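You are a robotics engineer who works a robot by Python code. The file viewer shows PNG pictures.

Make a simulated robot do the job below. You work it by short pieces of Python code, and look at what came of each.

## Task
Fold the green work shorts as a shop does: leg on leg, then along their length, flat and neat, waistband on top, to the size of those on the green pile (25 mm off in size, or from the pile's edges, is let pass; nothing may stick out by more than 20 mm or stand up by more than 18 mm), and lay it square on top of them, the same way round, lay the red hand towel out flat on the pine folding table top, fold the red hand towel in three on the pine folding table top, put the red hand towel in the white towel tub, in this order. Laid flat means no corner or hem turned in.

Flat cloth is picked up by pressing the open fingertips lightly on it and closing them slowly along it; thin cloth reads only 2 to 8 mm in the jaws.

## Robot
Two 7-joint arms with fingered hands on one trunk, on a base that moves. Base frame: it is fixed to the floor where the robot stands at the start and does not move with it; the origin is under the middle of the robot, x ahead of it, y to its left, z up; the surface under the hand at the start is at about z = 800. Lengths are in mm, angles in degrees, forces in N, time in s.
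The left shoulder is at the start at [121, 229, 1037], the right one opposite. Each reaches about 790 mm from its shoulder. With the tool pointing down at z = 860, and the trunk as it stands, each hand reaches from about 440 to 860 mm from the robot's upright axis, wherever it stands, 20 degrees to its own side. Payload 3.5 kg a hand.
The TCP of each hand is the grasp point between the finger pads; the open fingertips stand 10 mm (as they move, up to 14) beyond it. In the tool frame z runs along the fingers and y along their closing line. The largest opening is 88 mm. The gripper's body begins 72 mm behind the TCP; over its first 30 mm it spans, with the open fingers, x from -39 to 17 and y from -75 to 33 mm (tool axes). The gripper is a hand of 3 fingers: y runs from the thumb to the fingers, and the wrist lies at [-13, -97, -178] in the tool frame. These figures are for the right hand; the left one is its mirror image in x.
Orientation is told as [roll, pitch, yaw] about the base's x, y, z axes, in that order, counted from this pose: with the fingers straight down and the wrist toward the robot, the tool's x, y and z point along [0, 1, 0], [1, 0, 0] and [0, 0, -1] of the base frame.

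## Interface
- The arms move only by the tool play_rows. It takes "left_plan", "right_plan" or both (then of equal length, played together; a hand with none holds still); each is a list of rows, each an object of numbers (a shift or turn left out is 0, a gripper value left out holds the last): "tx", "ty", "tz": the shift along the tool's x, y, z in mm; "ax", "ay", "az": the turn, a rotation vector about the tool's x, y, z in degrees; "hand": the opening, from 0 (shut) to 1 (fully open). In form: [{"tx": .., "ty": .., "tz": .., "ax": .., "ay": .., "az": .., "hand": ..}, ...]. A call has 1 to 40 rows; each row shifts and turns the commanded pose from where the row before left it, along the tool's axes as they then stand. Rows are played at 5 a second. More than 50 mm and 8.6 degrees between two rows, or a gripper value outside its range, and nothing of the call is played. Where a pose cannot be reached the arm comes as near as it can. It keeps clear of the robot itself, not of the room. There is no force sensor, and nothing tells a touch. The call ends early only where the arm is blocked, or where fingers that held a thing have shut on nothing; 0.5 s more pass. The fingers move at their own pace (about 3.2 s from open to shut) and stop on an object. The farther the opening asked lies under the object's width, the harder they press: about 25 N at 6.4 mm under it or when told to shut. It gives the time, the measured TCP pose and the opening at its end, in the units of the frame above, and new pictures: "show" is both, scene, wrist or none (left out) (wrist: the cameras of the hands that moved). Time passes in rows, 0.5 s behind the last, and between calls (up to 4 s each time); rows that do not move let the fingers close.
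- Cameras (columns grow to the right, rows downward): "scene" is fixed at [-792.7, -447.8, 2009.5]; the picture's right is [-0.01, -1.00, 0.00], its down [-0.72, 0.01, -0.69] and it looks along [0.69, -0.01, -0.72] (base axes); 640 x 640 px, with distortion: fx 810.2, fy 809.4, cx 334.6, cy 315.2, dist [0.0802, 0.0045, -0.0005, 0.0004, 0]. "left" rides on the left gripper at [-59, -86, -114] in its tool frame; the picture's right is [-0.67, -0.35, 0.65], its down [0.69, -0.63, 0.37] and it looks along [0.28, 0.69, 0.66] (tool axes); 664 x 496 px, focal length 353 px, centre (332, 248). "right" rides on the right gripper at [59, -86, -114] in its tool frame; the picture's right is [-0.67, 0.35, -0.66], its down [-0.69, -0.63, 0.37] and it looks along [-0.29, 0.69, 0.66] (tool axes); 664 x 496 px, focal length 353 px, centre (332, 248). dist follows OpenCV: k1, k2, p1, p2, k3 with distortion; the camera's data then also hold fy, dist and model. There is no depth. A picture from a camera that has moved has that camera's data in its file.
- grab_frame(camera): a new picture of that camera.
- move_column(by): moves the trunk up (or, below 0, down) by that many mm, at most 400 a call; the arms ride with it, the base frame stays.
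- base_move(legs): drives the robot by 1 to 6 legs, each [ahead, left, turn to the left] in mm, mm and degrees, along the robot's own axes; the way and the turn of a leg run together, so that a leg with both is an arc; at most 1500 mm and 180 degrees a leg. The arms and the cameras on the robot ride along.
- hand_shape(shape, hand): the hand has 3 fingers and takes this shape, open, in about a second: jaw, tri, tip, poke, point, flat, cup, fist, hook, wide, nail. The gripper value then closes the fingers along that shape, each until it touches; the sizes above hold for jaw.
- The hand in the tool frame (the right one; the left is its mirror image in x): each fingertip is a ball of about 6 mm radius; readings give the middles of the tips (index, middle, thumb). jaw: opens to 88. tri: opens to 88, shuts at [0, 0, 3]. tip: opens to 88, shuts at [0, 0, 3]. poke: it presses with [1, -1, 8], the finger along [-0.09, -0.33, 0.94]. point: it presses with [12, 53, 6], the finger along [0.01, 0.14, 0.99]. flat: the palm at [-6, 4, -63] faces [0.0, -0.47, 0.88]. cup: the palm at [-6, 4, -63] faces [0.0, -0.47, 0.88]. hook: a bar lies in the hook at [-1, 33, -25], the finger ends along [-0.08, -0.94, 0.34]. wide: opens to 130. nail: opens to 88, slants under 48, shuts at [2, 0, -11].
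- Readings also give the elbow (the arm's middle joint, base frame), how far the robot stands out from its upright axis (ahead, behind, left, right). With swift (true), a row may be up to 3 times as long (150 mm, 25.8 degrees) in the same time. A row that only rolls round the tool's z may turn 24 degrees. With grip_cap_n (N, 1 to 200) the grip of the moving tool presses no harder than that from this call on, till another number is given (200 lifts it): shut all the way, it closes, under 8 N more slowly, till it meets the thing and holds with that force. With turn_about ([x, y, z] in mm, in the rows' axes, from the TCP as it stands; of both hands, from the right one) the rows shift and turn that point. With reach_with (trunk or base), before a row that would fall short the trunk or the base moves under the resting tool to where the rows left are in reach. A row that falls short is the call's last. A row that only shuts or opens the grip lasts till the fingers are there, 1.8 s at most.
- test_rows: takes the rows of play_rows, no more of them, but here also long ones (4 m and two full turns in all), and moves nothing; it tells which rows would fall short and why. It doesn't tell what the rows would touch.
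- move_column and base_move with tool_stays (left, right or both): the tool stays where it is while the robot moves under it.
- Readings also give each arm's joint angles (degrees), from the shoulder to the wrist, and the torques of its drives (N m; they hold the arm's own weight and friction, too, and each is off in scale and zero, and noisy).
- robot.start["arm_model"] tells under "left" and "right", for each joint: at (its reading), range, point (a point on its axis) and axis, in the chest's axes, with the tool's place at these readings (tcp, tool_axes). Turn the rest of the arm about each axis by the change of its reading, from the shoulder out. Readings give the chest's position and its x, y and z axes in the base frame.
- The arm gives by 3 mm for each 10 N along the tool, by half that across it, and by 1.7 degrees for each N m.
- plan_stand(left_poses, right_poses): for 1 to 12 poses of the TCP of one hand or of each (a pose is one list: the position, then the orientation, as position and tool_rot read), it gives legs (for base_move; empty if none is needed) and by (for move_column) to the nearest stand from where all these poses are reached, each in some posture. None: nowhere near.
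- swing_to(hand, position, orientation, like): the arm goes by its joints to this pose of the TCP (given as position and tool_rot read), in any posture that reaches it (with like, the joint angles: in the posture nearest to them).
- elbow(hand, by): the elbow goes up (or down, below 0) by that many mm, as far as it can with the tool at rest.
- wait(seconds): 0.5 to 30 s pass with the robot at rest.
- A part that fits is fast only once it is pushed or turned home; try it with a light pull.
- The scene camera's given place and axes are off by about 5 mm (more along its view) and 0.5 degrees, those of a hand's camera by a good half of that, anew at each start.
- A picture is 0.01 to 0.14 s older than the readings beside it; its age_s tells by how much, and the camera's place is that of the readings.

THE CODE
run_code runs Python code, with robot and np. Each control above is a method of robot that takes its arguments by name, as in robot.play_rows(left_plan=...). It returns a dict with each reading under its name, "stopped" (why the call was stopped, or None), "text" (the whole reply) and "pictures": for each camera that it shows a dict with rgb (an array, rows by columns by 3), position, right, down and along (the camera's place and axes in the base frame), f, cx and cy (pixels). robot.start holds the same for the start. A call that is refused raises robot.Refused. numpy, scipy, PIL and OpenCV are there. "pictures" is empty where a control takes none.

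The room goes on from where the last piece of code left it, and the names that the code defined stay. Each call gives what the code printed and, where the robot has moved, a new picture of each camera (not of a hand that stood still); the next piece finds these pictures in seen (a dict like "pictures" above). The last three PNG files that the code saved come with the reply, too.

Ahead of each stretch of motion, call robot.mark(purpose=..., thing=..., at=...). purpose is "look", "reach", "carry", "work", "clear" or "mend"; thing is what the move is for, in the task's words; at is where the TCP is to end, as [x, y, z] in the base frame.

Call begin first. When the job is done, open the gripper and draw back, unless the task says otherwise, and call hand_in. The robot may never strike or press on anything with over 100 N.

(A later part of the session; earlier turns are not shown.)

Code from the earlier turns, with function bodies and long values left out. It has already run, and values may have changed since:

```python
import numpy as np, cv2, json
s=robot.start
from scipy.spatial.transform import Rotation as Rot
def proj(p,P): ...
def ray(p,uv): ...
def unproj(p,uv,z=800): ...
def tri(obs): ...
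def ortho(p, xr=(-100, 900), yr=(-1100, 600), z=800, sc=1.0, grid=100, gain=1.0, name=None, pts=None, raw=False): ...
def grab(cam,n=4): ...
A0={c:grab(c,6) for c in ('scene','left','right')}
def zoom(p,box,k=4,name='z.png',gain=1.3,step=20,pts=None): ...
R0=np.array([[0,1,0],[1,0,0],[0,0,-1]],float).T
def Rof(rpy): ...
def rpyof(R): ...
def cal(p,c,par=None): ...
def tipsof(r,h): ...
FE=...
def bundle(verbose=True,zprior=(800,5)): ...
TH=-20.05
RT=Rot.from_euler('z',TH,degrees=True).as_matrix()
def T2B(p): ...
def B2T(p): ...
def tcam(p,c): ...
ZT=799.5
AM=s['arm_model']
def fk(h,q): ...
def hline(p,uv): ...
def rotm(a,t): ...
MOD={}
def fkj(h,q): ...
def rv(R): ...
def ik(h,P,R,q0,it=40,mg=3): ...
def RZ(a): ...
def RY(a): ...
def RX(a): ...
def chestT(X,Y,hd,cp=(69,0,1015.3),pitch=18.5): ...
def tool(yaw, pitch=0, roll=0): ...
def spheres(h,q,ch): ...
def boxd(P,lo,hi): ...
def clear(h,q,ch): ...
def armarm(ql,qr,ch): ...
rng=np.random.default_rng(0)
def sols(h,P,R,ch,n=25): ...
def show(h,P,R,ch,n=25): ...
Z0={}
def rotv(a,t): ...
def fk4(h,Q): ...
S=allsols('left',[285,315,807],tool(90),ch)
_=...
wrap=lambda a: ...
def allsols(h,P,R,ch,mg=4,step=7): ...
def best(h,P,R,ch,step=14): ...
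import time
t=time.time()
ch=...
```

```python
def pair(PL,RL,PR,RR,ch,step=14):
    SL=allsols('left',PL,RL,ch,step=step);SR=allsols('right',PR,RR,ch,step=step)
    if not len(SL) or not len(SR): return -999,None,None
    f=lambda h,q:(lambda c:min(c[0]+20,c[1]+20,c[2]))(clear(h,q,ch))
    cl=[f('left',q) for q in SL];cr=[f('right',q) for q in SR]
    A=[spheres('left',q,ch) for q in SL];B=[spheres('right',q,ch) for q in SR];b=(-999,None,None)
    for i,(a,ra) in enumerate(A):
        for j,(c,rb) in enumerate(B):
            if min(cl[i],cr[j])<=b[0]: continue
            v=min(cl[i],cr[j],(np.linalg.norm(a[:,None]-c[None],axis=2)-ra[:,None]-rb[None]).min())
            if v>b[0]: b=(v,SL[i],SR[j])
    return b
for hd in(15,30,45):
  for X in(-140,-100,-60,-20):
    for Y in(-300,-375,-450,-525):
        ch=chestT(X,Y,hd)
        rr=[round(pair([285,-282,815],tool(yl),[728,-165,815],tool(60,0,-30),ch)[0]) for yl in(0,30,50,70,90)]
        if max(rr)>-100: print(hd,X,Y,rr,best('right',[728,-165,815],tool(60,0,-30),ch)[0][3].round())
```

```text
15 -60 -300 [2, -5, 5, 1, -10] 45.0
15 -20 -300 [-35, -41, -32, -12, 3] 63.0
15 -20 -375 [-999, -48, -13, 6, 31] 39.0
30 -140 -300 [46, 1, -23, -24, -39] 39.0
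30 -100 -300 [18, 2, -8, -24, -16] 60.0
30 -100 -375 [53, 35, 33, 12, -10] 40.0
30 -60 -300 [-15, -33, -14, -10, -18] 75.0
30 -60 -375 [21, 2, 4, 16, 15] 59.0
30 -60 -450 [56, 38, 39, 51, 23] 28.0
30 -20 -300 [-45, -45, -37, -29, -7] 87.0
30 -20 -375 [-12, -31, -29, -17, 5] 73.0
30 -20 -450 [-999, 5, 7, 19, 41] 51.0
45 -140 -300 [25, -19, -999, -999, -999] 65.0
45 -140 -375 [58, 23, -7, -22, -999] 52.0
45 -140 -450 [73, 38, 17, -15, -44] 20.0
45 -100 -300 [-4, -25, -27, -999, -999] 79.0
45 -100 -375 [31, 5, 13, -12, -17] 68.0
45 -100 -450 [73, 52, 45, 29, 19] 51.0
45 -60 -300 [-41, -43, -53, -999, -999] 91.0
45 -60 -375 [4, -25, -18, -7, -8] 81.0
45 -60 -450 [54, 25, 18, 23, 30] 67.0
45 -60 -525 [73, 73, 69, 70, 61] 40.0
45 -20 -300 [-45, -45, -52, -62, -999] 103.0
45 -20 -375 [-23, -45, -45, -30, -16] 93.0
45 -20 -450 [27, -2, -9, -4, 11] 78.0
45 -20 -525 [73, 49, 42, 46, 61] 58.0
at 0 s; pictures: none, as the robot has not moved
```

```python
def evalfold(X,Y,hd,ride,verbose=False,yl=(85,70),tr=(85,-25)):
    c1=chestT(X,Y,hd);c2=chestT(X,Y-ride,hd);h2=ride/2
    K=[([283,312,807],yl[0],[730,192,807],c1),([290,250,940],yl[0],[730,175,860],c1),([300,16+h2,1035],yl[0],[730,16+h2,900],c1),
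       ([300,16-h2,1035],yl[0],[730,16-h2,900],c2),([290,-220,930],(yl[0]+yl[1])/2,[730,-140,860],c2),([283,-262,815],yl[1],[730,-140,815],c2)]
    out=[]
    for PL,y,PR,c in K:
        b=pair(PL,tool(y),PR,tool(tr[0],0,tr[1]),c)
        out.append((round(b[0]),None if b[2] is None else round(b[2][3])))
        if verbose and b[1] is not None: print(round(b[0]),b[1].round(),b[2].round())
    return out
for hd in(38,45):
    for X in(-70,-40):
        for Y,ride in[(-120,300),(-150,290),(-170,280)]:
            print(hd,X,Y,ride,evalfold(X,Y,hd,ride))
```

```text
38 -70 -120 300 [(55, 28), (41, 39), (54, 41), (54, 41), (47, 44), (39, 44)]
38 -70 -150 290 [(-999, None), (-999, None), (68, 29), (68, 29), (60, 36), (50, 36)]
38 -70 -170 280 [(-999, None), (-999, None), (-999, None), (-999, None), (66, 31), (56, 30)]
38 -40 -120 300 [(59, 48), (42, 54), (41, 56), (41, 56), (41, 58), (16, 58)]
38 -40 -150 290 [(59, 35), (71, 44), (52, 48), (52, 48), (49, 53), (28, 52)]
38 -40 -170 280 [(-999, None), (88, 35), (58, 43), (58, 43), (53, 50), (34, 49)]
45 -70 -120 300 [(43, 48), (49, 54), (35, 55), (35, 55), (25, 58), (23, 57)]
45 -70 -150 290 [(53, 37), (65, 45), (49, 49), (49, 49), (36, 53), (35, 52)]
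45 -70 -170 280 [(59, 24), (75, 37), (56, 44), (56, 44), (42, 50), (41, 49)]
45 -40 -120 300 [(30, 61), (52, 66), (32, 67), (32, 67), (23, 69), (1, 68)]
45 -40 -150 290 [(45, 53), (67, 59), (44, 62), (44, 62), (36, 65), (14, 64)]
45 -40 -170 280 [(58, 46), (74, 53), (53, 58), (53, 58), (42, 62), (21, 62)]
at 0 s; pictures: none, as the robot has not moved
```

```python
ST=(-60,-135,42)
print(evalfold(*ST,295,True))
c1=chestT(*ST);c2=chestT(ST[0],ST[1]-295,ST[2])
for nm,P,R,c in[('pre',[283,230,900],tool(75),c1),('grasp',[283,312,807],tool(85),c1),('up',[300,163,1035],tool(85),c1),('end',[283,-262,815],tool(70),c2)]:
    print(nm)
    for q in allsols('left',P,R,c,step=10): print('  ',q.round(),spheres('left',q,c)[0][3].round(),np.round(clear('left',q,c)))
for nm,P,R,c in[('Rgrasp',[730,192,807],tool(85,0,-25),c1)]:
    print(nm)
    for q in allsols('right',P,R,c,step=28): print('  ',q.round(),spheres('right',q,c)[0][3].round(),np.round(clear('right',q,c)))
```

```text
46 [ 149.   26. -140.  106. -102.   62.  -59.] [  82.   34.  -14.   42. -155.   70.  114.]
57 [ 150.   39. -112.  106. -112.  100.  -82.] [  83.   39.  -14.   49. -157.   80.  113.]
49 [ 145.   33.  -84.   94. -136.  142. -107.] [  85.   41.  -14.   51. -157.   86.  112.]
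49 [ 145.   33.  -84.   94. -136.  142. -107.] [  85.   41.  -14.   51. -157.   86.  112.]
40 [ 139.   19.  -84.  103. -132.  131.  -83.] [  79.   42.  -14.   55. -156.   82.  114.]
28 [ 120.    7.  -84.  106.  130. -140. -156.] [  75.   40.  -14.   54. -154.   76.  115.]
[(46, 42), (57, 49), (49, 51), (49, 51), (40, 55), (28, 54)]
pre
   [ 119.   42.  -80.  114. -155.  135. -103.] [  58.  356. 1106.] [-38. 144. 117.]
   [ 128.   42.  -90.  114. -141.  121.  -92.] [  53.  342. 1146.] [-24. 144. 117.]
   [ 137.   42. -100.  114. -129.  108.  -84.] [  50.  322. 1183.] [ -4. 144. 107.]
   [ 146.   39. -110.  114. -118.   95.  -78.] [  47.  294. 1216.] [ 24. 144.  84.]
   [ 155.   35. -120.  113. -107.   82.  -74.] [  45.  257. 1246.] [ 61. 144.  56.]
   [ 163.   29. -130.  113.  -95.   69.  -71.] [  45.  211. 1270.] [107. 144.  22.]
   [ 137.   42. -100.  114.  120. -108.  165.] [  50.  322. 1183.] [ -4. 144. 107.]
   [ 146.   39. -110.  114.  119.  -95.  159.] [  47.  294. 1216.] [ 24. 144.  84.]
   [ 155.   35. -120.  113.  120.  -82.  154.] [  45.  257. 1246.] [ 61. 144.  56.]
   [ 163.   29. -130.  113.  123.  -69.  147.] [  45.  211. 1270.] [107. 144.  22.]
grasp
   [ 110.   45.  -90.  107. -156.  121.  -92.] [  39.  381. 1060.] [-63.  51. 130.]
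   [ 118.   45. -100.  107. -145.  110.  -83.] [  45.  369. 1095.] [-51.  51. 124.]
   [ 126.   43. -110.  107. -135.   99.  -76.] [  53.  351. 1129.] [-33.  51. 118.]
   [ 134.   39. -120.  107. -125.   88.  -69.] [  62.  326. 1160.] [ -8.  51. 111.]
   [ 142.   34. -130.  107. -114.   75.  -63.] [  74.  293. 1188.] [25. 51. 81.]
   [ 149.   26. -140.  106. -102.   62.  -59.] [  87.  249. 1211.] [39. 51. 46.]
   [ 118.   45. -100.  107.  106. -110.  168.] [  45.  369. 1095.] [-51.  51. 124.]
   [ 126.   43. -110.  107.  106.  -99.  165.] [  53.  351. 1129.] [-33.  51. 118.]
   [ 134.   39. -120.  107.  107.  -88.  162.] [  62.  326. 1160.] [ -8.  51. 111.]
   [ 142.   34. -130.  107.  108.  -75.  159.] [  74.  293. 1188.] [25. 51. 81.]
   [ 149.   26. -140.  106.  111.  -62.  154.] [  87.  249. 1211.] [39. 51. 46.]
up
   [ 142.   32.  -80.   94. -144.  150. -112.] [  77.  272. 1206.] [ 46. 279.  58.]
   [ 150.   33.  -90.   94. -125.  133. -101.] [  61.  253. 1235.] [ 65. 279.  35.]
   [ 158.   32. -100.   94. -111.  120.  -96.] [  46.  229. 1261.] [ 89. 279.  11.]
   [ 165.   30. -110.   94.  -97.  108.  -93.] [  33.  199. 1283.] [119. 279. -14.]
   [ 158.   32. -100.   94.  151. -120.  166.] [  46.  229. 1261.] [ 89. 279.  11.]
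   [ 165.   30. -110.   94.  152. -108.  157.] [  33.  199. 1283.] [119. 279. -14.]
end
   [ 129.    7.  -90.  106. -140.  124.  -71.] [ 163.  -93. 1100.] [411.  59.  28.]
   [ 144.    6. -100.  105. -117.  101.  -58.] [ 150. -133. 1161.] [440.  59.  19.]
   [ 159.    1. -110.  105.  -97.   79.  -53.] [ 126. -193. 1207.] [440.  59. -30.]
   [ 114.    6.  -80.  105.  137. -155. -146.] [ 167.  -73. 1028.] [391.  59.  28.]
   [ 129.    7.  -90.  106.  126. -124. -165.] [ 163.  -93. 1100.] [411.  59.  28.]
Rgrasp
   [  83.   39.  -28.   42. -143.   66.  119.] [ 463. -108.  944.] [113.  47. 142.]
   [ 90.  11.  56.  42. 144.  79.  83.] [400. -19. 932.] [113.  47. 102.]
   [  90.   46.  -56.   42. -118.   55.  128.] [ 474. -119.  977.] [113.  48. 146.]
   [ 99.   8.  84.  42. 124.  73.  74.] [388.   3. 964.] [113.  47.  92.]
   [ 99.  49. -84.  42. -92.  44. 131.] [ 476. -118. 1013.] [113.  48. 143.]
   [108.   9. 112.  42. 106.  64.  69.] [ 387.   10. 1003.] [113.  47.  85.]
   [ 108.   48. -112.   42.  -61.   34.  127.] [ 470. -104. 1044.] [113.  48. 135.]
   [116.  15. 140.  42.  86.  52.  67.] [3.970e+02 1.000e+00 1.041e+03] [113.  47.  86.]
   [ 116.   42. -140.   42.  -18.   28.  110.] [ 456.  -80. 1067.] [113.  48. 123.]
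   [ 81.  29.   0.  41.  53. -74. -31.] [443. -83. 922.] [113.  48. 130.]
   [ 83.  19.  28.  42.  32. -79. -40.] [420. -50. 917.] [113.  48. 116.]
   [ 83.  39. -28.  42.  73. -66. -25.] [ 463. -108.  944.] [113.  48. 142.]
   [ 90.  11.  56.  42.   9. -79. -52.] [400. -19. 932.] [113.  48. 102.]
   [ 90.  46. -56.  42.  91. -55. -23.] [ 474. -119.  977.] [113.  48. 146.]
   [ 99.   8.  84.  42. -15. -73. -65.] [388.   3. 964.] [113.  48.  92.]
   [ 99.  49. -84.  42. 111. -44. -26.] [ 476. -118. 1013.] [113.  48. 143.]
   [108.   9. 112.  42. -40. -64. -77.] [ 387.   10. 1003.] [113.  48.  85.]
   [ 108.   48. -112.   42.  137.  -34.  -36.] [ 470. -104. 1044.] [113.  48. 135.]
   [116.  15. 140.  42. -67. -52. -85.] [3.970e+02 1.000e+00 1.041e+03] [113.  48.  86.]
at 0 s; pictures: none, as the robot has not moved
```

```python
for hd in(48,52,56):
    for X in(-70,-45,-20):
        for Y,ride in[(-180,295),(-210,285),(-240,260)]:
            c1=chestT(X,Y,hd);S=allsols('left',[283,312,807],tool(80),c1)
            w=[clear('left',q,c1)[0] for q in S]
            print(hd,X,Y,ride,evalfold(X,Y,hd,ride,yl=(80,65)),'wall',round(min(w)) if w else None)
```

```text
48 -70 -180 295 [(59, 31), (68, 41), (55, 44), (55, 44), (66, 48), (49, 47)] wall -18
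48 -70 -210 285 [(-999, None), (82, 23), (67, 33), (67, 33), (71, 41), (52, 40)] wall 6
48 -70 -240 260 [(-999, None), (-999, None), (-999, None), (-999, None), (62, 39), (55, 38)] wall 33
48 -45 -180 295 [(59, 46), (80, 53), (56, 56), (56, 56), (56, 59), (34, 58)] wall -29
48 -45 -210 285 [(59, 32), (94, 43), (70, 48), (70, 48), (65, 53), (48, 53)] wall -4
48 -45 -240 260 [(-999, None), (106, 24), (80, 41), (80, 41), (67, 52), (51, 51)] wall 23
48 -20 -180 295 [(59, 57), (80, 63), (50, 65), (50, 65), (48, 68), (18, 67)] wall -38
48 -20 -210 285 [(59, 47), (94, 54), (63, 58), (63, 58), (55, 63), (32, 62)] wall -12
48 -20 -240 260 [(59, 31), (111, 42), (72, 53), (72, 53), (57, 62), (35, 61)] wall 15
52 -70 -180 295 [(59, 42), (77, 49), (37, 52), (37, 52), (35, 55), (40, 54)] wall -4
52 -70 -210 285 [(59, 25), (89, 38), (48, 43), (48, 43), (46, 49), (55, 48)] wall 20
52 -70 -240 260 [(-999, None), (-999, None), (76, 36), (76, 36), (48, 48), (56, 47)] wall 39
52 -45 -180 295 [(59, 54), (67, 60), (48, 62), (48, 62), (53, 65), (25, 64)] wall -16
52 -45 -210 285 [(59, 44), (85, 51), (59, 55), (59, 55), (49, 60), (40, 59)] wall 9
52 -45 -240 260 [(59, 26), (105, 39), (67, 50), (67, 50), (51, 58), (42, 58)] wall 35
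52 -20 -180 295 [(59, 63), (71, 68), (54, 70), (54, 70), (45, 73), (11, 72)] wall -26
52 -20 -210 285 [(59, 55), (85, 61), (72, 64), (72, 64), (52, 68), (25, 68)] wall -1
52 -20 -240 260 [(59, 43), (97, 51), (85, 60), (85, 60), (54, 67), (29, 67)] wall 26
56 -70 -180 295 [(59, 50), (69, 55), (44, 57), (44, 57), (24, 60), (33, 60)] wall 11
56 -70 -210 285 [(59, 38), (88, 46), (53, 51), (53, 51), (34, 55), (46, 55)] wall 36
56 -70 -240 260 [(-999, None), (91, 33), (59, 45), (59, 45), (36, 54), (49, 53)] wall 39
56 -45 -180 295 [(59, 60), (69, 65), (52, 67), (52, 67), (24, 69), (16, 69)] wall -2
56 -45 -210 285 [(59, 51), (81, 57), (62, 61), (62, 61), (35, 65), (31, 64)] wall 23
56 -45 -240 260 [(59, 40), (99, 48), (69, 56), (69, 56), (38, 64), (35, 63)] wall 39
56 -20 -180 295 [(59, 69), (74, 73), (48, 75), (48, 75), (45, 77), (2, 76)] wall -13
56 -20 -210 285 [(59, 61), (91, 66), (67, 69), (67, 69), (38, 73), (18, 72)] wall 13
56 -20 -240 260 [(59, 52), (102, 58), (79, 65), (79, 65), (41, 72), (22, 71)] wall 39
at 0 s; pictures: none, as the robot has not moved
```

```python
from scipy.interpolate import PchipInterpolator
from scipy.spatial.transform import Slerp
LAST=dict(s); CMD={}; LOG=[]
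def poseT(h,r=None):
    r=r or LAST; return B2T(r[h+'_position']),RT.T@Rof(r[h+'_tool_rot'])
def standT(r=None):
    r=r or LAST;x,y,a=r['robot x, y, heading'];p=B2T([x,y,0]);return p[0],p[1],a-TH
def chestnow(r=None):
    r=r or LAST;return B2T(r['chest position']),RT.T@np.array(r['chest axes']).T
def angs(R):
    e=Rot.from_matrix(R@R0.T).as_euler('ZYX',degrees=True);return np.array([e[0],-e[1],e[2]])
def rep(r,hands=('left','right')):
    global LAST
    LAST=r;LOG.append({k:v for k,v in r.items() if k!='pictures'})
    print('t',r['time'],'stopped:',r['stopped'],'stand',np.round(standT(),1),'chest z',r['chest position'][2],'out',r['stands out'])
    for h in hands:
        P,R=poseT(h);print(' ',h,P.round(1),'ypr',angs(R).round(1),'w',r[h+'_gripper_width'],'elb',B2T(r[h+'_elbow']).round(),'q',np.round(r[h+'_joint angles']).astype(int).tolist(),'tipz',[t[2] for t in r[h+'_fingertips']])
    extra=[l for l in r['text'].split('\n') if not any(l.startswith(k) for k in('time','left_','right_','trunk travel','robot x','stands out','chest'))]
    if extra: print('  >>',extra)
    return r
def mark(purpose,thing,atT): robot.mark(purpose=purpose,thing=thing,at=[float(round(v,1)) for v in T2B(atT)])
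def legto(X,Y,hd):
    x,y,a=standT();th=wrap(hd-a);d=RZ(-a-th/2)@np.array([X-x,Y-y,0]);k=1/np.sinc(np.radians(th)/2/np.pi)
    return [float(d[0]*k),float(d[1]*k),float(th)]
def mkrows(start,poses):
    rows=[];P0,R0_=start
    for P,R,g in poses:
        t=R0_.T@(P-P0);a=np.degrees(Rot.from_matrix(R0_.T@R).as_rotvec())
        row=dict(tx=t[0],ty=t[1],tz=t[2],ax=a[0],ay=a[1],az=a[2])
        if g is not None: row['hand']=min(1,max(0,g))
        rows.append({k:round(float(v),4) for k,v in row.items()});P0,R0_=P,R
    return rows
def startof(h,usecmd): return CMD[h] if (usecmd and h in CMD) else poseT(h)
def plan(left=None,right=None,v=38,w=7,usecmd=False,ease=True,minseg=None):
    W={h:x for h,x in(('left',left),('right',right)) if x};n=len(next(iter(W.values())));K={}
    for h,x in W.items():
        P,R=startof(h,usecmd);g=LAST[h+'_gripper_width']/88;K[h]=[(P,R,None)];gs=[g]
        for wp in x:
            P=np.array(wp[0],float) if wp[0] is not None else P;R=wp[1] if len(wp)>1 and wp[1] is not None else R
            K[h].append((P,R,wp[2] if len(wp)>2 else None))
    dur=[]
    for i in range(n):
        d=max(max(np.linalg.norm(k[i+1][0]-k[i][0])/v,np.degrees(np.linalg.norm(rv(k[i][1].T@k[i+1][1])))/w) for k in K.values())
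        dur.append(max(d,0.3 if minseg is None else minseg[i]))
    T=np.concatenate([[0],np.cumsum(dur)]);N=int(np.ceil(T[-1]+(1.5 if ease else 0)))
    while True:
        vv=np.ones(N)
        if ease and N>=3: vv[0]=.5;vv[-1]=.35
        if ease and N>=6: vv[1]=.85;vv[-2]=.7
        ts=np.cumsum(vv)/vv.sum()*T[-1];ts[-1]=T[-1];out={};ok=True
        for h,k in K.items():
            Ps=PchipInterpolator(T,np.array([a[0] for a in k]))(ts);Rs=Slerp(T,Rot.from_matrix(np.array([a[1] for a in k])))(ts).as_matrix()
            gs=[None]*N
            for i in range(n):
                if k[i+1][2] is not None:
                    for j in range(N):
                        if ts[j]>T[i]+1e-9: gs[j]=k[i+1][2]
            out[h]=list(zip(Ps,Rs,gs))
            for r_ in mkrows(k[0][:2],out[h]):
                if np.linalg.norm([r_['tx'],r_['ty'],r_['tz']])>49.5 or np.linalg.norm([r_['ax'],r_['ay'],r_['az']])>8.5: ok=False
        if ok: return out
        N+=1
def test(PL,usecmd=False):
    r=robot.test_rows(**{h+'_plan':mkrows(startof(h,usecmd),x)[:40] for h,x in PL.items()});print('test:',r['text'].split('\n')[:-len(PL)] if r['text'].startswith('every') else r['text']);return r['text'].startswith('every')
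def play(PL,usecmd=False,show=None,**kw):
    rows={h:mkrows(startof(h,usecmd),x) for h,x in PL.items()};N=len(next(iter(rows.values())))
    for i in range(0,N,40):
        a={h+'_plan':x[i:i+40] for h,x in rows.items()}
        if show and i+40>=N: a['show']=show
        r=robot.play_rows(**a,**kw);rep(r,list(PL))
        if r['stopped']:
            for h in PL: CMD.pop(h,None)
            return r
    for h,x in PL.items():
        CMD[h]=x[-1][:2];print('   err',h,(poseT(h)[0]-CMD[h][0]).round(1))
    return r
def go(left=None,right=None,usecmd=False,show=None,force=False,kw={},**k):
    PL=plan(left,right,usecmd=usecmd,**k)
    if not test(PL,usecmd) and not force: raise RuntimeError('not in reach')
    return play(PL,usecmd,show,**kw)
leg=legto(-45,-205,52);print(leg)
mark('reach','green work shorts',[255,68,1207])
r=rep(robot.base_move(legs=[leg]))
```

```text
[-157.06772969441434, -140.77215386936854, 32.05000000000001]
t 2.1 stopped: None stand [ -42.8 -209.2   52.6] chest z 1015.1 out [470.0, 260.0, 290.0, 580.0]
  left [ 254.5   70.7 1206.1] ypr [52.6 -0.1  0.1] w 87.8 elb [ -33.  158. 1283.] q [161, 36, -72, 81, 153, -133, 131] tipz [1.6, 3.1, 1.1]
  right [ 456.2 -244.7  995.8] ypr [52.6 -0.4  0. ] w 87.8 elb [ 338. -552. 1005.] q [-42, 66, 104, 138, 144, -109, 57] tipz [2.1, 3.1, 1.1]
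at 2 s; pictures: scene, right, left
```

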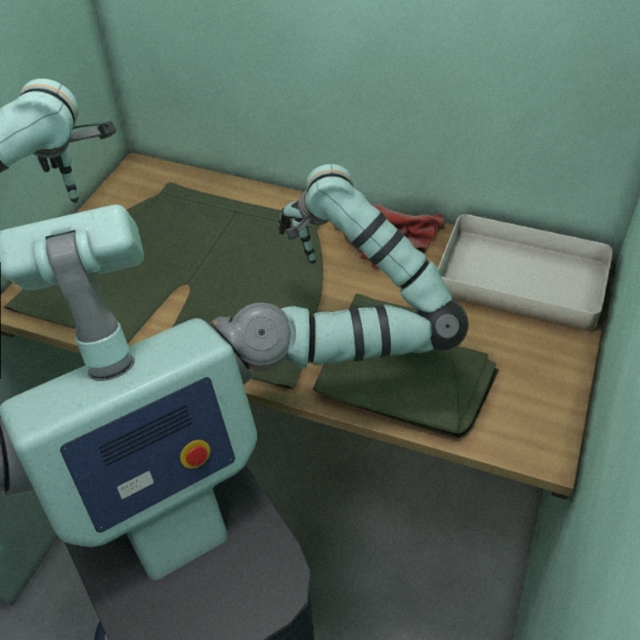

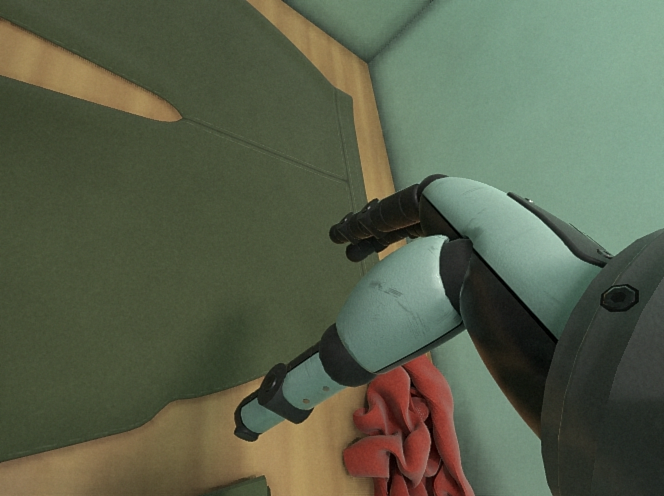

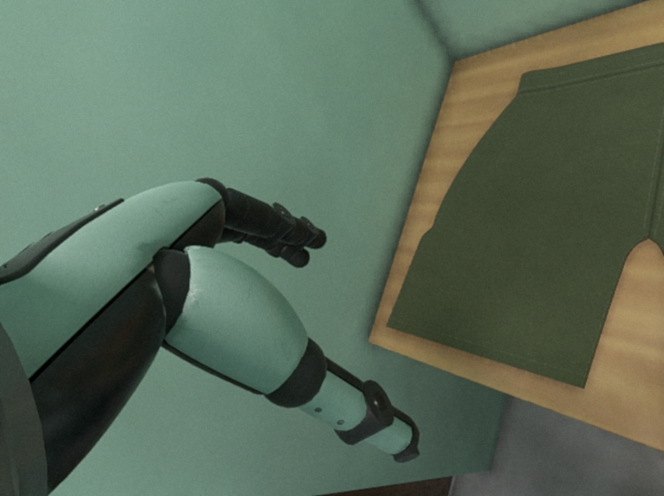

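```python
A1={c:grab(c,5) for c in ('scene','left','right')}
ortho(tcam(A1['scene'],'scene'),xr=(150,900),yr=(-900,450),z=ZT+1,sc=1.3,grid=50,gain=1.4,name='o1.png')
zoom(A1['left'],(340,20,664,420),4,'z1.png',1.4)
zoom(A1['right'],(120,0,480,496),3,'z2.png',1.3)
```

```text
at 2 s; pictures: o1.png, z1.png, z2.png
```

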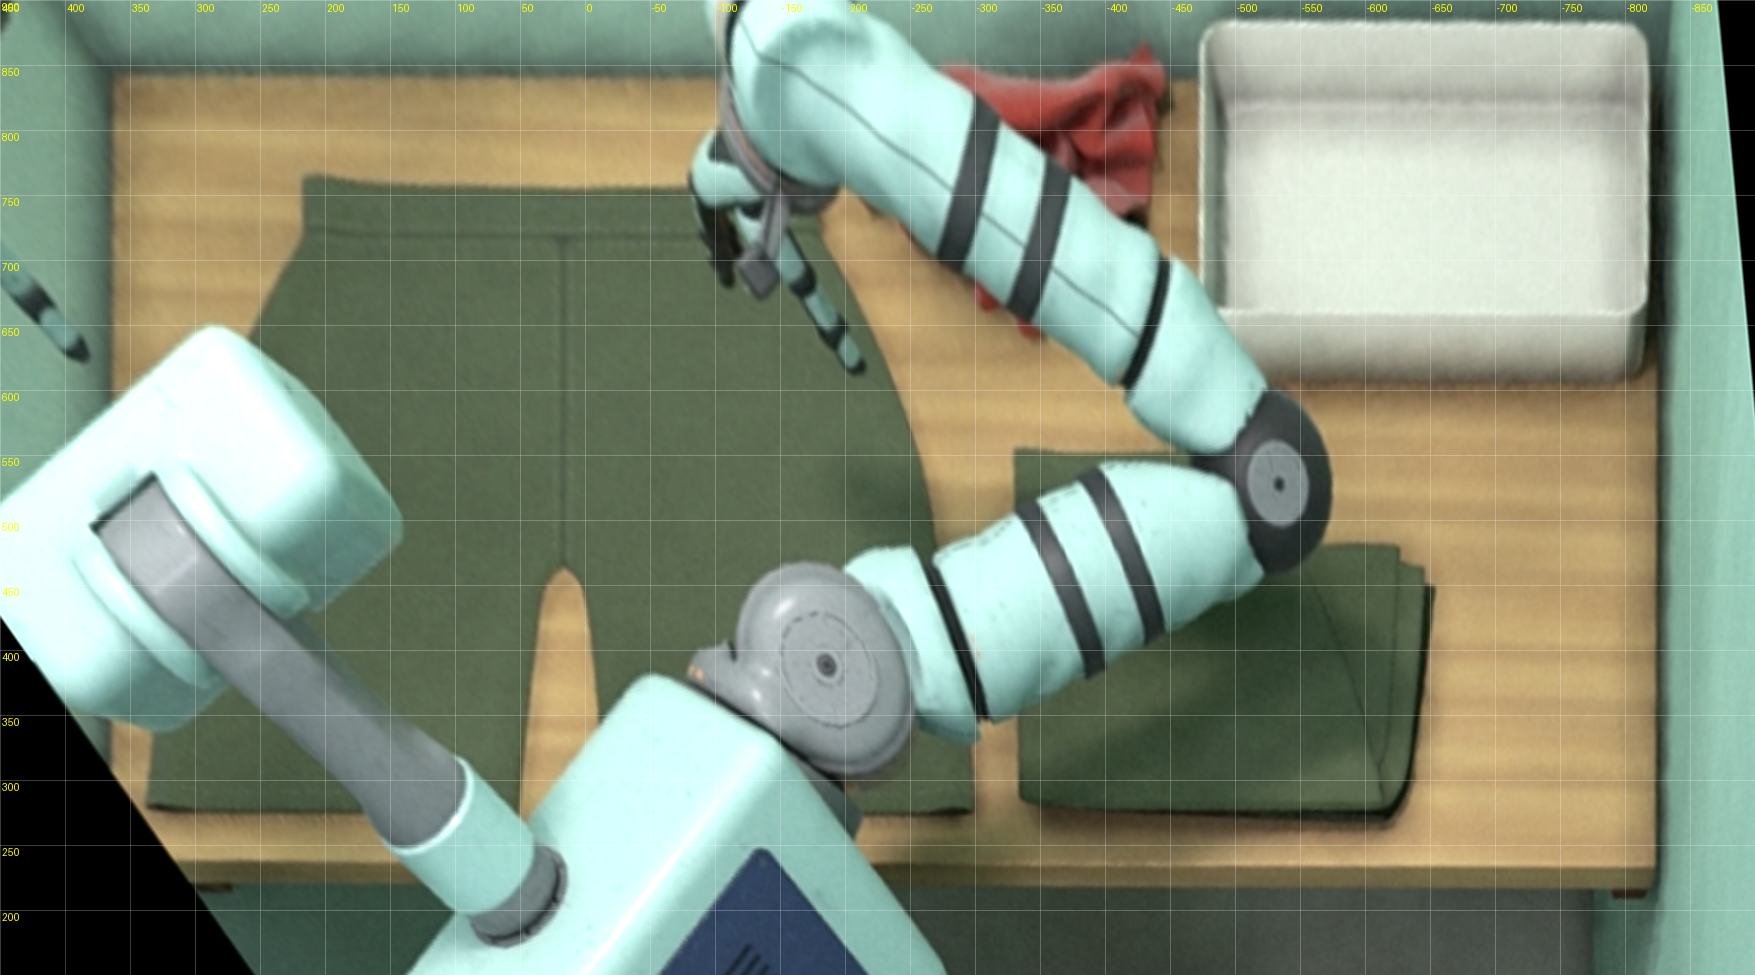

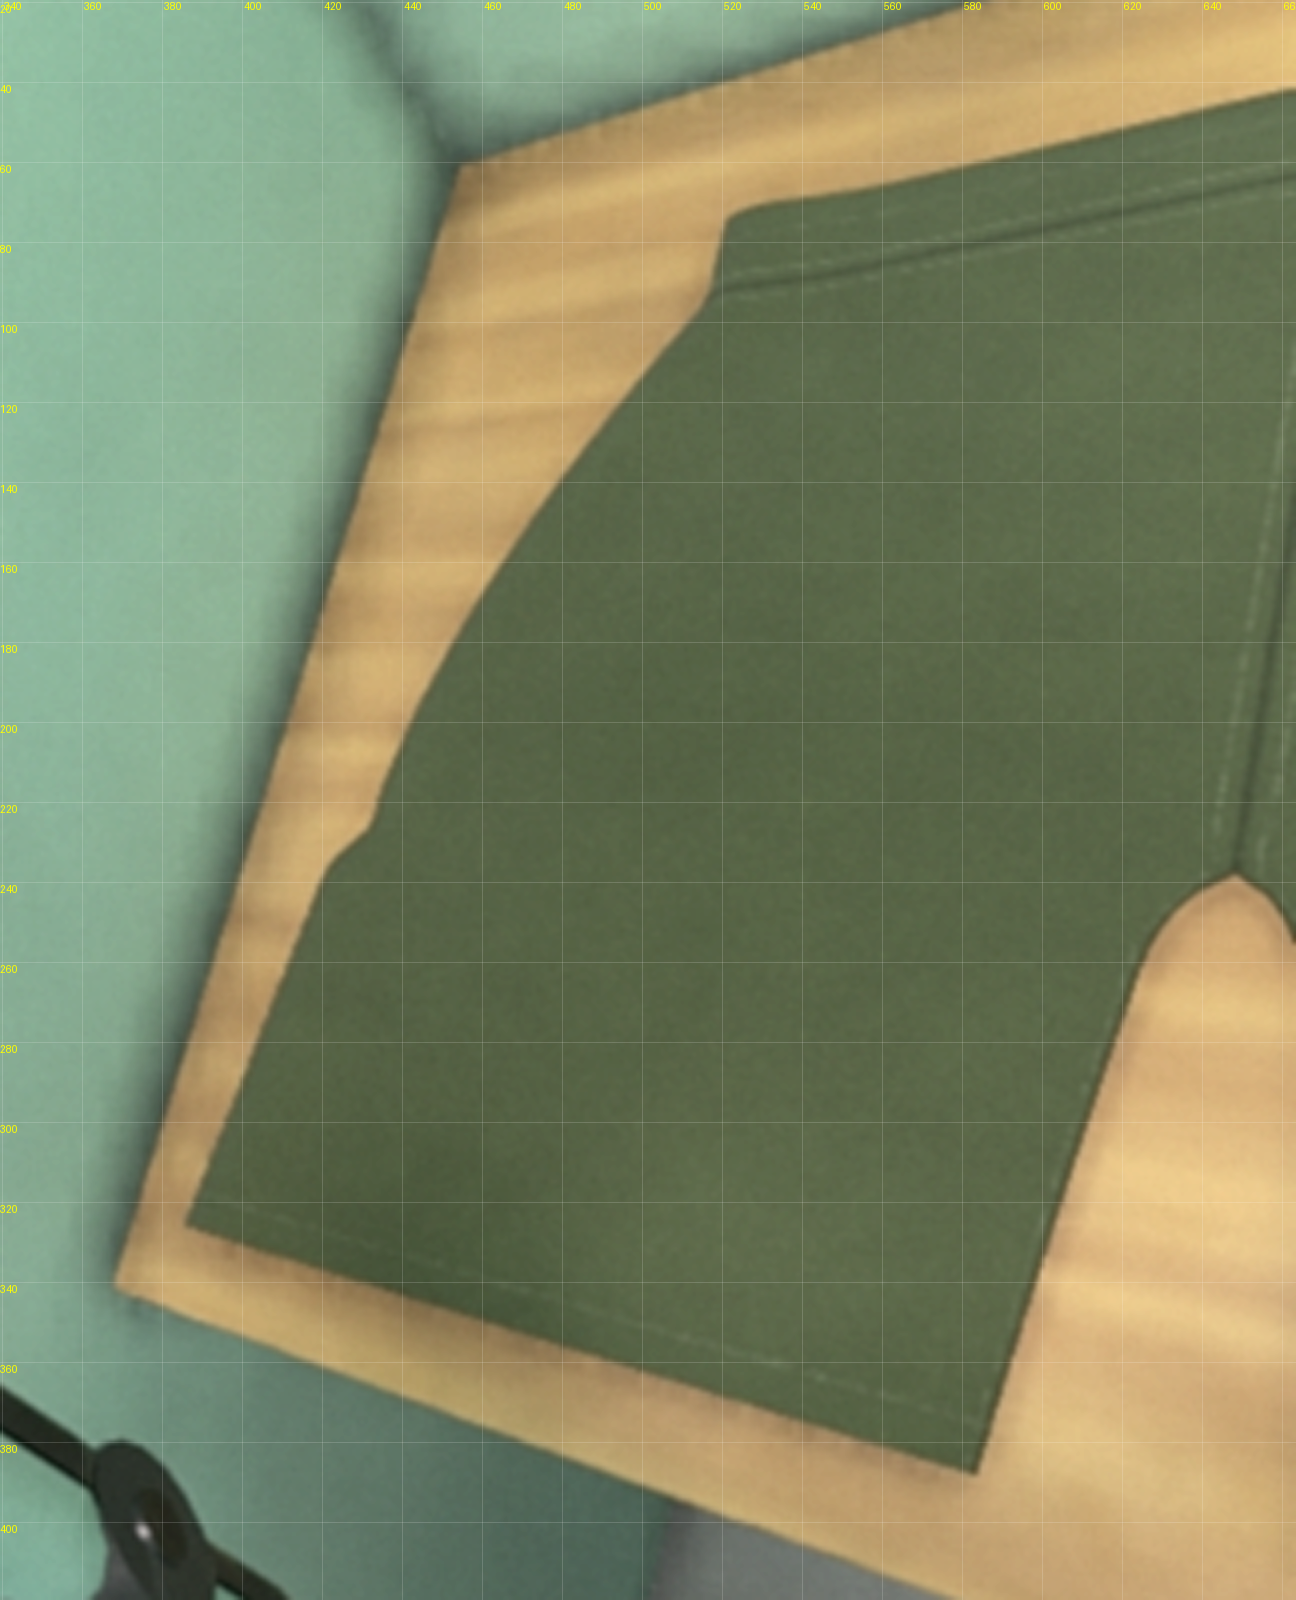

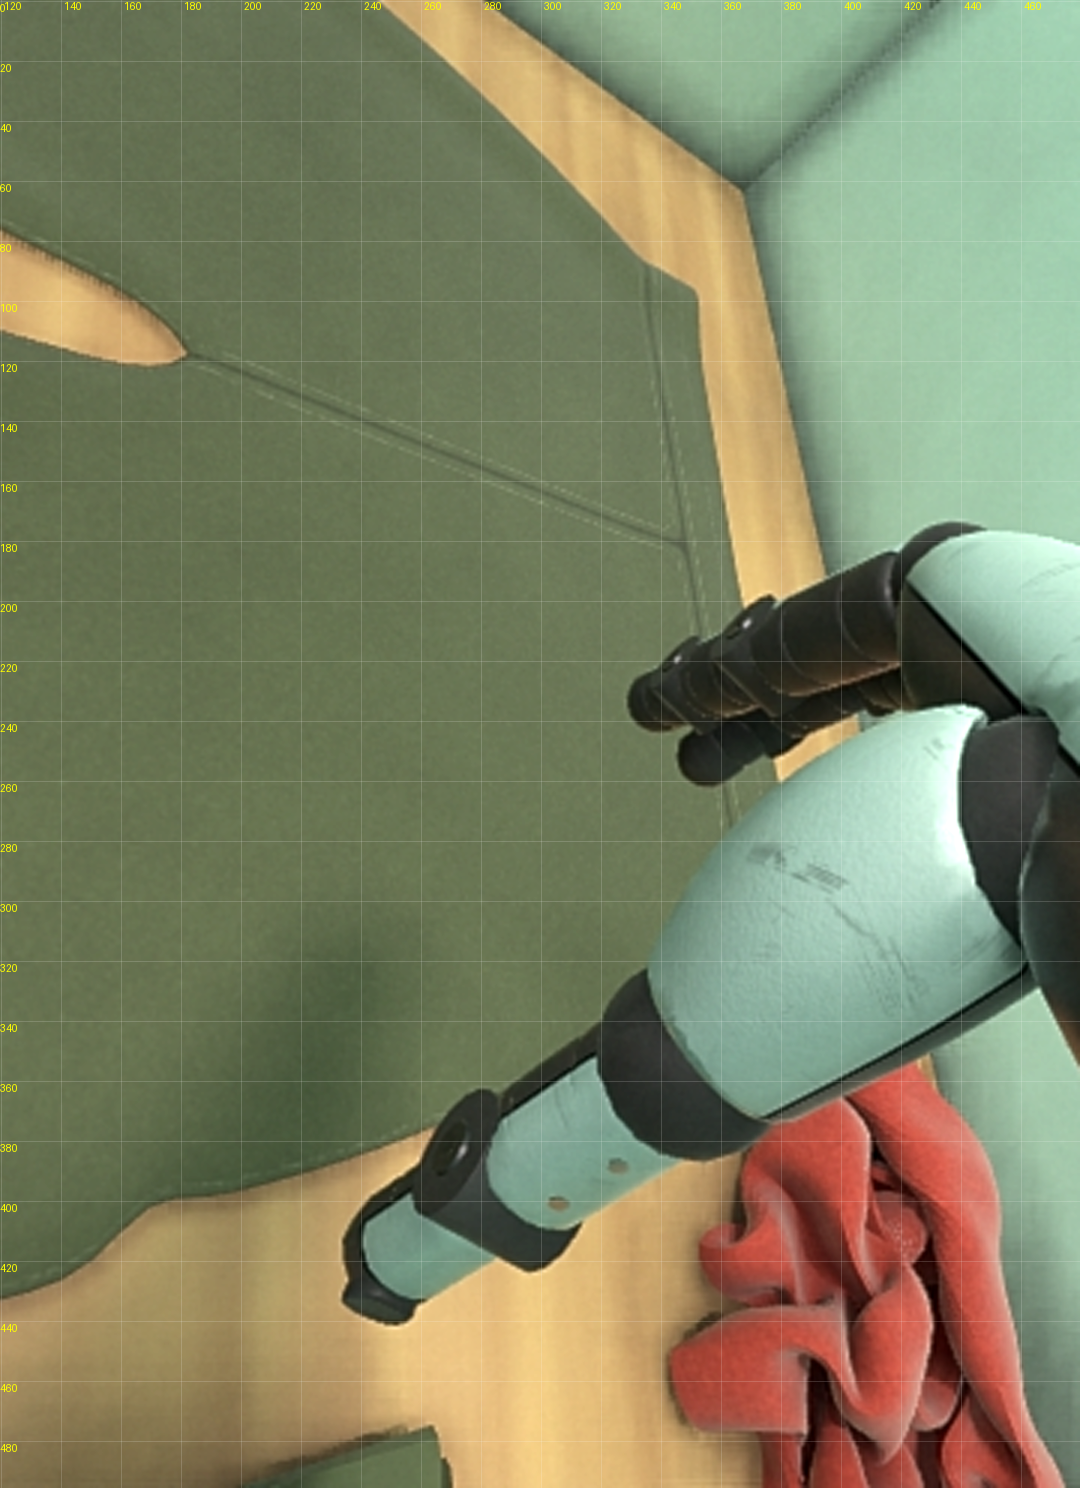

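```python
FE['crotch'][1].extend([('left',A1['left'],(648.2,237.8)),('right',A1['right'],(182,117.3))])
FE['T'][1].extend([('right',A1['right'],(347.2,181))])
FE['tabBL'][1].extend([('left',A1['left'],(454.3,60.5)),('right',A1['right'],(367,63))])
FE['wl'][1].extend([('left',A1['left'],(521,73.5)),('right',A1['right'],(352,96.5))])
FE['wl2'][1].extend([('left',A1['left'],(517,93.5)),('right',A1['right'],(335,87.5))])
FE['notchL'][1].extend([('left',A1['left'],(432,226))])
FE['notchR'][1].extend([('right',A1['right'],(171,401))])
FE['wl']=(None,FE['wl'][1])
sT=tcam(A1['scene'],'scene')
u=proj(sT,[278,338,ZT+1]);u2=proj(sT,[555,-330,ZT+1]);print(u,u2)
FE['hemL']=(None,[('scene',A1['scene'],tuple(u)),('left',A1['left'],(385.5,325.7))])
FE['pileWL']=(None,[('scene',A1['scene'],tuple(u2)),('right',A0['right'],(302.5,316)),('right',A1['right'],(264.5,474.5))])
zt=bundle()
lT=tcam(A1['left'],'left')
for n,uv,z in[('hemOut',(385.5,325.7),zt+2),('hemIn',(583.5,388),zt+2),('tabFL',(368,341),zt),('crotch',(648.2,237.8),zt+2),('wl',(521,73.5),zt+3),('wl2',(517,93.5),zt+3),('n1',(432,226),zt+2),('n2',(421.5,236),zt+2)]: print(n,unproj(lT,uv,z).round(1))
rT=tcam(A1['right'],'right')
p1,d1=hline(rT,(430,2));print('corner by right cam at X=855',p1+d1*(855-p1[0])/d1[0])
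p2,d2=hline(lT,(426,22));t=np.linalg.solve(np.stack([d1,-d2],1),p2-p1);print('corner',p1+t[0]*d1)
print('wall end',unproj(lT,(490,472),0),unproj(lT,(505,400),0))
```

```text
[  2.97016958 306.90910744] [355.48742783 292.90514745]
kn scene [ 0.2 -0.2]
kn scene [ 0.4 -0. ]
kn scene [-0.1 -0.2]
kn left [-0.1  0. ]
kn left [ 1.1 -0.4]
kn left [-2.  -0.9]
kn right [-0.3  0.1]
kn right [-0.4 -0.8]
kn right [ 1.8 -1.9]
crotch [ 439.  -144.7  801.6] [[0.2, 0.1], [0.1, -0.3], [-0.2, -0.5], [-0.1, 0.3], [0.2, 0.3]]
T [ 673.1 -229.8  803.7] [[0.0, 0.3], [-0.6, 0.8], [0.3, 0.2], [0.3, 0.5]]
tabBL [915.9  52.1 800.1] [[-0.1, -0.1], [0.3, 0.2], [0.4, 0.3], [0.7, -0.4]]
wl [785.5 -59.1 804.9] [[0.2, -0.2], [-0.3, 0.3], [0.2, -0.2], [-0.7, -0.0]]
wl2 [748.9 -45.6 802.3] [[-0.4, 0.2], [0.5, -1.0], [-0.3, -0.3], [-0.4, 0.1]]
notchL [541.2 125.1 802.1] [[0.1, -0.1], [0.1, 0.8], [-0.1, -0.6]]
notchR [ 342.4 -413.8  802.3] [[0.0, -0.2], [-0.5, 0.4], [0.3, -0.0]]
pileWR [ 318.3 -677.6  824.1] [[0.1, -0.2], [-0.2, 0.1]]
hemL [370.9 219.1 806.7] [[-0.0, -0.0], [0.0, 0.0]]
pileWL [ 386.2 -498.2  820.5] [[-0.3, 0.5], [0.3, -0.1], [0.3, 0.2]]
{'scene': array([ 1.51,  0.95,  1.75, -0.6 , -0.17,  0.21]), 'left': array([ 1.39, -1.14,  1.78, -0.04,  0.11,  0.01]), 'right': array([ 3.48,  2.35, -3.83, -0.17,  0.02, -0.06])} z 800.2577691091249 2.3028170900951754
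hemOut [273.5 336.1 802.3]
hemIn [272.4  49.1 802.3]
tabFL [238.8 364.  800.3]
crotch [462.1  14.5 802.3]
wl [759.5 214.9 803.3]
wl2 [717.4 212.8 803.3]
n1 [464.2 302.4 802.3]
n2 [444.  317.5 802.3]
corner by right cam at X=855 [855.        378.6272129]
corner [859.15372874 384.13621632]
wall end [-30.16730187 370.81808015   0.        ] [192.97532808 374.01383943   0.        ]
at 2 s; pictures: none, as the robot has not moved
```

```python
ZT=800.3
c1=chestnow();x,y,a=standT();c2=(c1[0]+[0,-275,0],c1[1])
for nm,P,R,c in[('pre',[290,230,900],tool(70),c1),('grasp',[292,308,809],tool(75),c1),('up',[305,152,1035],tool(70),c1),('end',[292,-262,815],tool(55),c2),('end',[292,-262,815],tool(75),c2)]:
    print(nm)
    for q in allsols('left',P,R,c,step=14): print('  ',q.round(),spheres('left',q,c)[0][3].round(),np.round(clear('left',q,c)))
def follow(h,poses,ch,q0=None,every=3):
    q=np.array(LAST[h+'_joint angles'] if q0 is None else q0,float);c,Rc=ch
    for i,(P,R,g) in enumerate(poses):
        q,e=ik(h,Rc.T@(P-c),Rc.T@R,q)
        if i%every==0 or i==len(poses)-1 or e>2: print(i,P.round(),q.round(),round(e),spheres(h,q,ch)[0][3].round(),np.round(clear(h,q,ch)))
    return q
PL=plan(left=[([290,230,900],tool(70),.5),([292,308,825],tool(75))],right=[([690,110,890],tool(80,0,-25),.5),([737,186,825],tool(85,0,-25))])
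follow('left',PL['left'],c1);follow('right',PL['right'],c1);test(PL)
```

```text
pre
   [ 122.   39.  -84.  103. -147.  113. -109.] [  -2.  286. 1112.] [ 32. 144. 111.]
   [ 133.   39.  -98.  103. -131.   97.  -99.] [  -2.  263. 1162.] [ 55. 144. 109.]
   [ 144.   36. -112.  103. -117.   82.  -91.] [   3.  228. 1206.] [ 90. 144.  76.]
   [ 155.   30. -126.  102. -101.   65.  -86.] [  12.  179. 1243.] [120. 144.  41.]
   [ 165.   20. -140.  102.  -81.   47.  -85.] [  29.  114. 1265.] [120. 144. -23.]
   [  99.   31.  -56.  102.  113. -152.  158.] [ 13. 292. 997.] [ 26. 144. 112.]
   [ 110.   36.  -70.  103.  108. -130.  150.] [   3.  297. 1057.] [ 21. 144. 111.]
   [ 122.   39.  -84.  103.  107. -113.  145.] [  -2.  286. 1112.] [ 32. 144. 111.]
   [133.  39. -98. 103. 108. -97. 140.] [  -2.  263. 1162.] [ 55. 144. 109.]
   [ 144.   36. -112.  103.  110.  -82.  136.] [   3.  228. 1206.] [ 90. 144.  76.]
   [ 155.   30. -126.  102.  114.  -65.  130.] [  12.  179. 1243.] [120. 144.  41.]
   [ 165.   20. -140.  102.  123.  -47.  119.] [  29.  114. 1265.] [120. 144. -23.]
grasp
   [ 64. -16.   0.  92.  96. 131. 163.] [ 61. 103. 808.] [43. 53. 37.]
   [ 65.  -1. -14.  92. 105. 144. 168.] [ 34. 165. 811.] [43. 53. 65.]
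   [  78.   24.  -42.   93.  146.  142. -159.] [ -8. 269. 883.] [ 43.  53. 117.]
   [ 107.   39.  -84.   94. -157.  106. -110.] [ -14.  308. 1036.] [ 10.  53. 121.]
   [ 117.   39.  -98.   94. -143.   93.  -99.] [  -5.  296. 1082.] [ 22.  53. 113.]
   [ 127.   36. -112.   94. -130.   80.  -90.] [   9.  274. 1125.] [ 43.  53. 105.]
   [ 137.   31. -126.   93. -116.   66.  -82.] [  29.  240. 1163.] [43. 53. 86.]
   [ 146.   22. -140.   93. -100.   50.  -77.] [  53.  193. 1190.] [43. 53. 44.]
   [  64.  -16.    0.   92.   11. -131.   78.] [ 61. 103. 808.] [43. 53. 37.]
   [  65.   -1.  -14.   92.   39. -144.  101.] [ 34. 165. 811.] [43. 53. 65.]
   [  70.   12.  -28.   92.   63. -148.  121.] [  9. 225. 838.] [43. 53. 96.]
   [  78.   24.  -42.   93.   77. -142.  132.] [ -8. 269. 883.] [ 43.  53. 117.]
   [  87.   32.  -56.   93.   83. -131.  135.] [-17. 296. 934.] [ 22.  53. 127.]
   [  97.   37.  -70.   94.   87. -118.  137.] [-18. 308. 986.] [ 10.  53. 127.]
   [ 107.   39.  -84.   94.   90. -106.  137.] [ -14.  308. 1036.] [ 10.  53. 121.]
   [117.  39. -98.  94.  93. -93. 137.] [  -5.  296. 1082.] [ 22.  53. 113.]
   [ 127.   36. -112.   94.   96.  -80.  136.] [   9.  274. 1125.] [ 43.  53. 105.]
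   [ 137.   31. -126.   93.  100.  -66.  134.] [  29.  240. 1163.] [43. 53. 86.]
   [ 146.   22. -140.   93.  106.  -50.  130.] [  53.  193. 1190.] [43. 53. 44.]
up
   [ 133.   31.  -70.   92. -152.  138. -129.] [  32.  234. 1168.] [ 84. 279.  77.]
   [ 144.   33.  -84.   92. -129.  119. -116.] [  14.  213. 1213.] [105. 279.  57.]
   [ 155.   33.  -98.   92. -111.  103. -109.] [  -0.  180. 1251.] [138. 279.  25.]
   [ 165.   30. -112.   92.  -94.   88. -106.] [ -10.  137. 1281.] [181. 279.  -9.]
   [ 133.   31.  -70.   92.  134. -138.  157.] [  32.  234. 1168.] [ 84. 279.  77.]
   [ 144.   33.  -84.   92.  132. -119.  145.] [  14.  213. 1213.] [105. 279.  57.]
   [ 155.   33.  -98.   92.  133. -103.  135.] [  -0.  180. 1251.] [138. 279.  25.]
   [ 165.   30. -112.   92.  138.  -88.  126.] [ -10.  137. 1281.] [181. 279.  -9.]
end
   [ 119.   10.  -84.  109. -160.  123.  -96.] [ 107.  -80. 1056.] [398.  59.  34.]
   [ 139.   10.  -98.  109. -131.   94.  -74.] [ 105. -125. 1148.] [443.  59.  34.]
   [ 160.    4. -112.  109. -107.   65.  -60.] [  91. -211. 1215.] [446.  59. -32.]
   [139.  10. -98. 109. 105. -94. 163.] [ 105. -125. 1148.] [443.  59.  34.]
   [ 160.    4. -112.  109.  108.  -65.  155.] [  91. -211. 1215.] [446.  59. -32.]
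end
   [ 121.    5.  -84.  101. -158.  135.  -88.] [ 122. -106. 1057.] [424.  59.  37.]
   [ 140.    4.  -98.  100. -123.  103.  -67.] [ 117. -151. 1144.] [437.  59.  31.]
   [ 161.   -1. -112.  100.  -94.   74.  -58.] [ 101. -234. 1204.] [437.  59. -40.]
   [ 121.    5.  -84.  101.  123. -135. -168.] [ 122. -106. 1057.] [424.  59.  37.]
   [ 161.   -1. -112.  100.  127.  -74.  163.] [ 101. -234. 1204.] [437.  59. -40.]
0 [ 257.   73. 1192.] [ 159.   36.  -72.   83.  151. -131.  132.] 0 [ -28.  165. 1277.] [153. 393. -17.]
3 [ 269.   96. 1116.] [ 151.   37.  -75.   94.  142. -124.  139.] 0 [ -15.  197. 1249.] [121. 360. -12.]
6 [ 280.  137. 1036.] [ 141.   38.  -78.  102.  130. -120.  144.] 0 [  -4.  232. 1208.] [ 86. 280.  49.]
9 [287. 189. 956.] [ 130.   39.  -82.  104.  117. -116.  145.] 0 [   0.  266. 1156.] [ 52. 200. 109.]
12 [291. 249. 878.] [ 118.   39.  -85.  101.  103. -111.  143.] 0 [  -4.  293. 1096.] [ 25. 122. 113.]
15 [292. 308. 825.] [ 110.   40.  -85.   94.   93. -105.  137.] 0 [ -14.  306. 1052.] [ 12.  69. 119.]
0 [ 468. -228.  996.] [ -40.   70.  100.  137.  140. -107.   56.] 0 [ 357. -539. 1011.] [240. 151. 194.]
3 [ 532. -133.  984.] [-33.  89.  80. 127. 120. -93.  49.] 0 [ 429. -477. 1050.] [294. 152. 205.]
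6 [594. -39. 957.] [-33. 108.  64. 111. 106. -70.  36.] 0 [ 465. -401. 1104.] [239. 152. 230.]
9 [651.  49. 920.] [-43. 129.  57.  91. 103. -48.  19.] 0 [ 478. -300. 1137.] [189. 155. 199.]
12 [705. 133. 875.] [-63. 144.  69.  68. 106. -36.  -1.] 17 [ 486. -220. 1099.] [148. 117. 169.]
13 [721. 159. 852.] [-63. 144.  64.  69. 104. -26.  -4.] 46 [ 487. -221. 1097.] [146. 100. 169.]
14 [732. 177. 834.] [-63. 144.  62.  70. 103. -20.  -5.] 68 [ 487. -222. 1096.] [146.  87. 170.]
15 [737. 186. 825.] [-63. 144.  60.  70. 102. -18.  -5.] 80 [ 487. -222. 1095.] [146.  81. 170.]
test: ['every row is in reach']
at 2 s; pictures: scene
```

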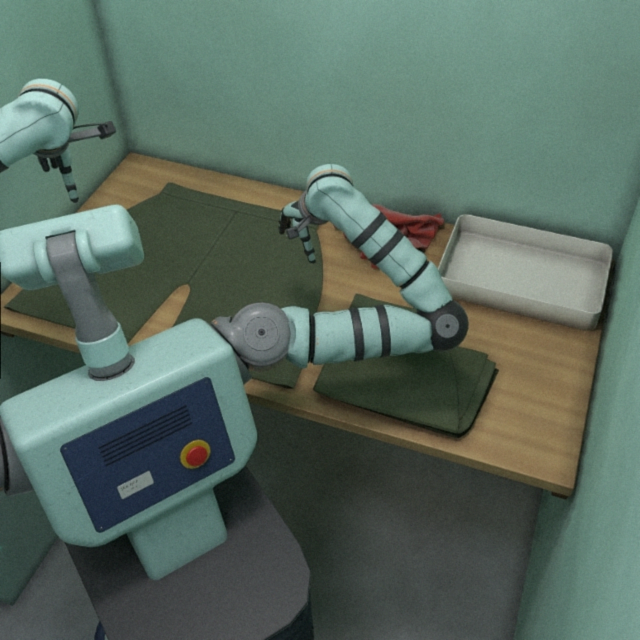

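```python
def swingsim(h,q1,ch,q0=None):
    q0=np.array(LAST[h+'_joint angles'] if q0 is None else q0,float)
    for t in np.linspace(0,1,9):
        q=q0+(q1-q0)*t;p,R,_,_=fkj(h,q);print('  ',(ch[0]+ch[1]@p).round(),angs(ch[1]@R).round(),'elb',spheres(h,q,ch)[0][3].round(),np.round(clear(h,q,ch)))
Pp=[690,120,900];Rp=tool(80,0,-20)
S=allsols('right',Pp,Rp,c1,step=20)
for q in S:
    if q[5]<0: print(q.round(),spheres('right',q,c1)[0][3].round(),np.round(clear('right',q,c1)))
qt=min([q for q in S if q[5]<0],key=lambda q:abs(q[2]+20));swingsim('right',qt,c1)
```

```text
[  69.   48.    0.   76.   74. -105.    7.] [ 495. -168.  912.] [148.  52. 171.]
[  72.   32.   20.   76.   59. -117.   -1.] [ 459. -111.  886.] [148.  26. 145.]
[ 72.  61. -20.  76.  84. -90.  10.] [ 515. -206.  956.] [148.  96. 188.]
[  79.   19.   40.   77.   39. -121.  -15.] [417. -52. 893.] [148.  33. 119.]
[ 79.  71. -40.  77.  91. -78.  11.] [ 523. -226. 1002.] [148. 142. 194.]
[  90.    9.   60.   77.   17. -116.  -33.] [380.  -6. 926.] [148.  66.  99.]
[ 90.  76. -60.  77.  96. -67.  10.] [ 523. -234. 1041.] [148. 143. 194.]
[ 102.    4.   80.   78.   -5. -106.  -51.] [354.  22. 976.] [148. 116.  82.]
[102.  79. -80.  78. 101. -58.   9.] [ 518. -234. 1074.] [148. 143. 192.]
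[115.   4. 100.  78. -26. -92. -67.] [ 340.   32. 1035.] [148. 142.  69.]
[ 115.   79. -100.   78.  106.  -49.    6.] [ 511. -229. 1105.] [148. 143. 188.]
[127.   9. 120.  77. -46. -76. -80.] [ 339.   23. 1098.] [148. 142.  70.]
[ 127.   76. -120.   77.  114.  -40.    2.] [ 500. -218. 1135.] [148. 143. 183.]
[138.  18. 140.  77. -68. -58. -91.] [ 354.   -7. 1157.] [148. 143.  74.]
[ 138.   71. -140.   77.  127.  -30.   -7.] [ 484. -199. 1166.] [148. 143. 174.]
   [ 453. -246.  999.] [53. -0. -0.] elb [ 338. -550. 1005.] [229. 145. 193.]
   [ 503. -230.  986.] [53.  5.  6.] elb [ 364. -530.  959.] [249.  99. 229.]
   [ 550. -203.  964.] [54.  9. 11.] elb [ 394. -498.  922.] [261.  62. 232.]
   [ 591. -160.  936.] [56. 10. 14.] elb [ 424. -456.  895.] [217.  35. 231.]
   [ 622. -104.  909.] [60. 11. 13.] elb [ 452. -408.  881.] [184.  21. 226.]
   [643. -41. 888.] [65. 10. 10.] elb [ 477. -355.  881.] [163.  21. 217.]
   [658.  22. 877.] [71.  8.  3.] elb [ 497. -302.  894.] [153.  34. 207.]
   [671.  77. 880.] [76.  4. -7.] elb [ 510. -251.  920.] [150.  60. 198.]
   [690. 120. 900.] [ 80.   0. -20.] elb [ 515. -206.  956.] [148.  96. 188.]
at 2 s; pictures: none, as the robot has not moved
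```

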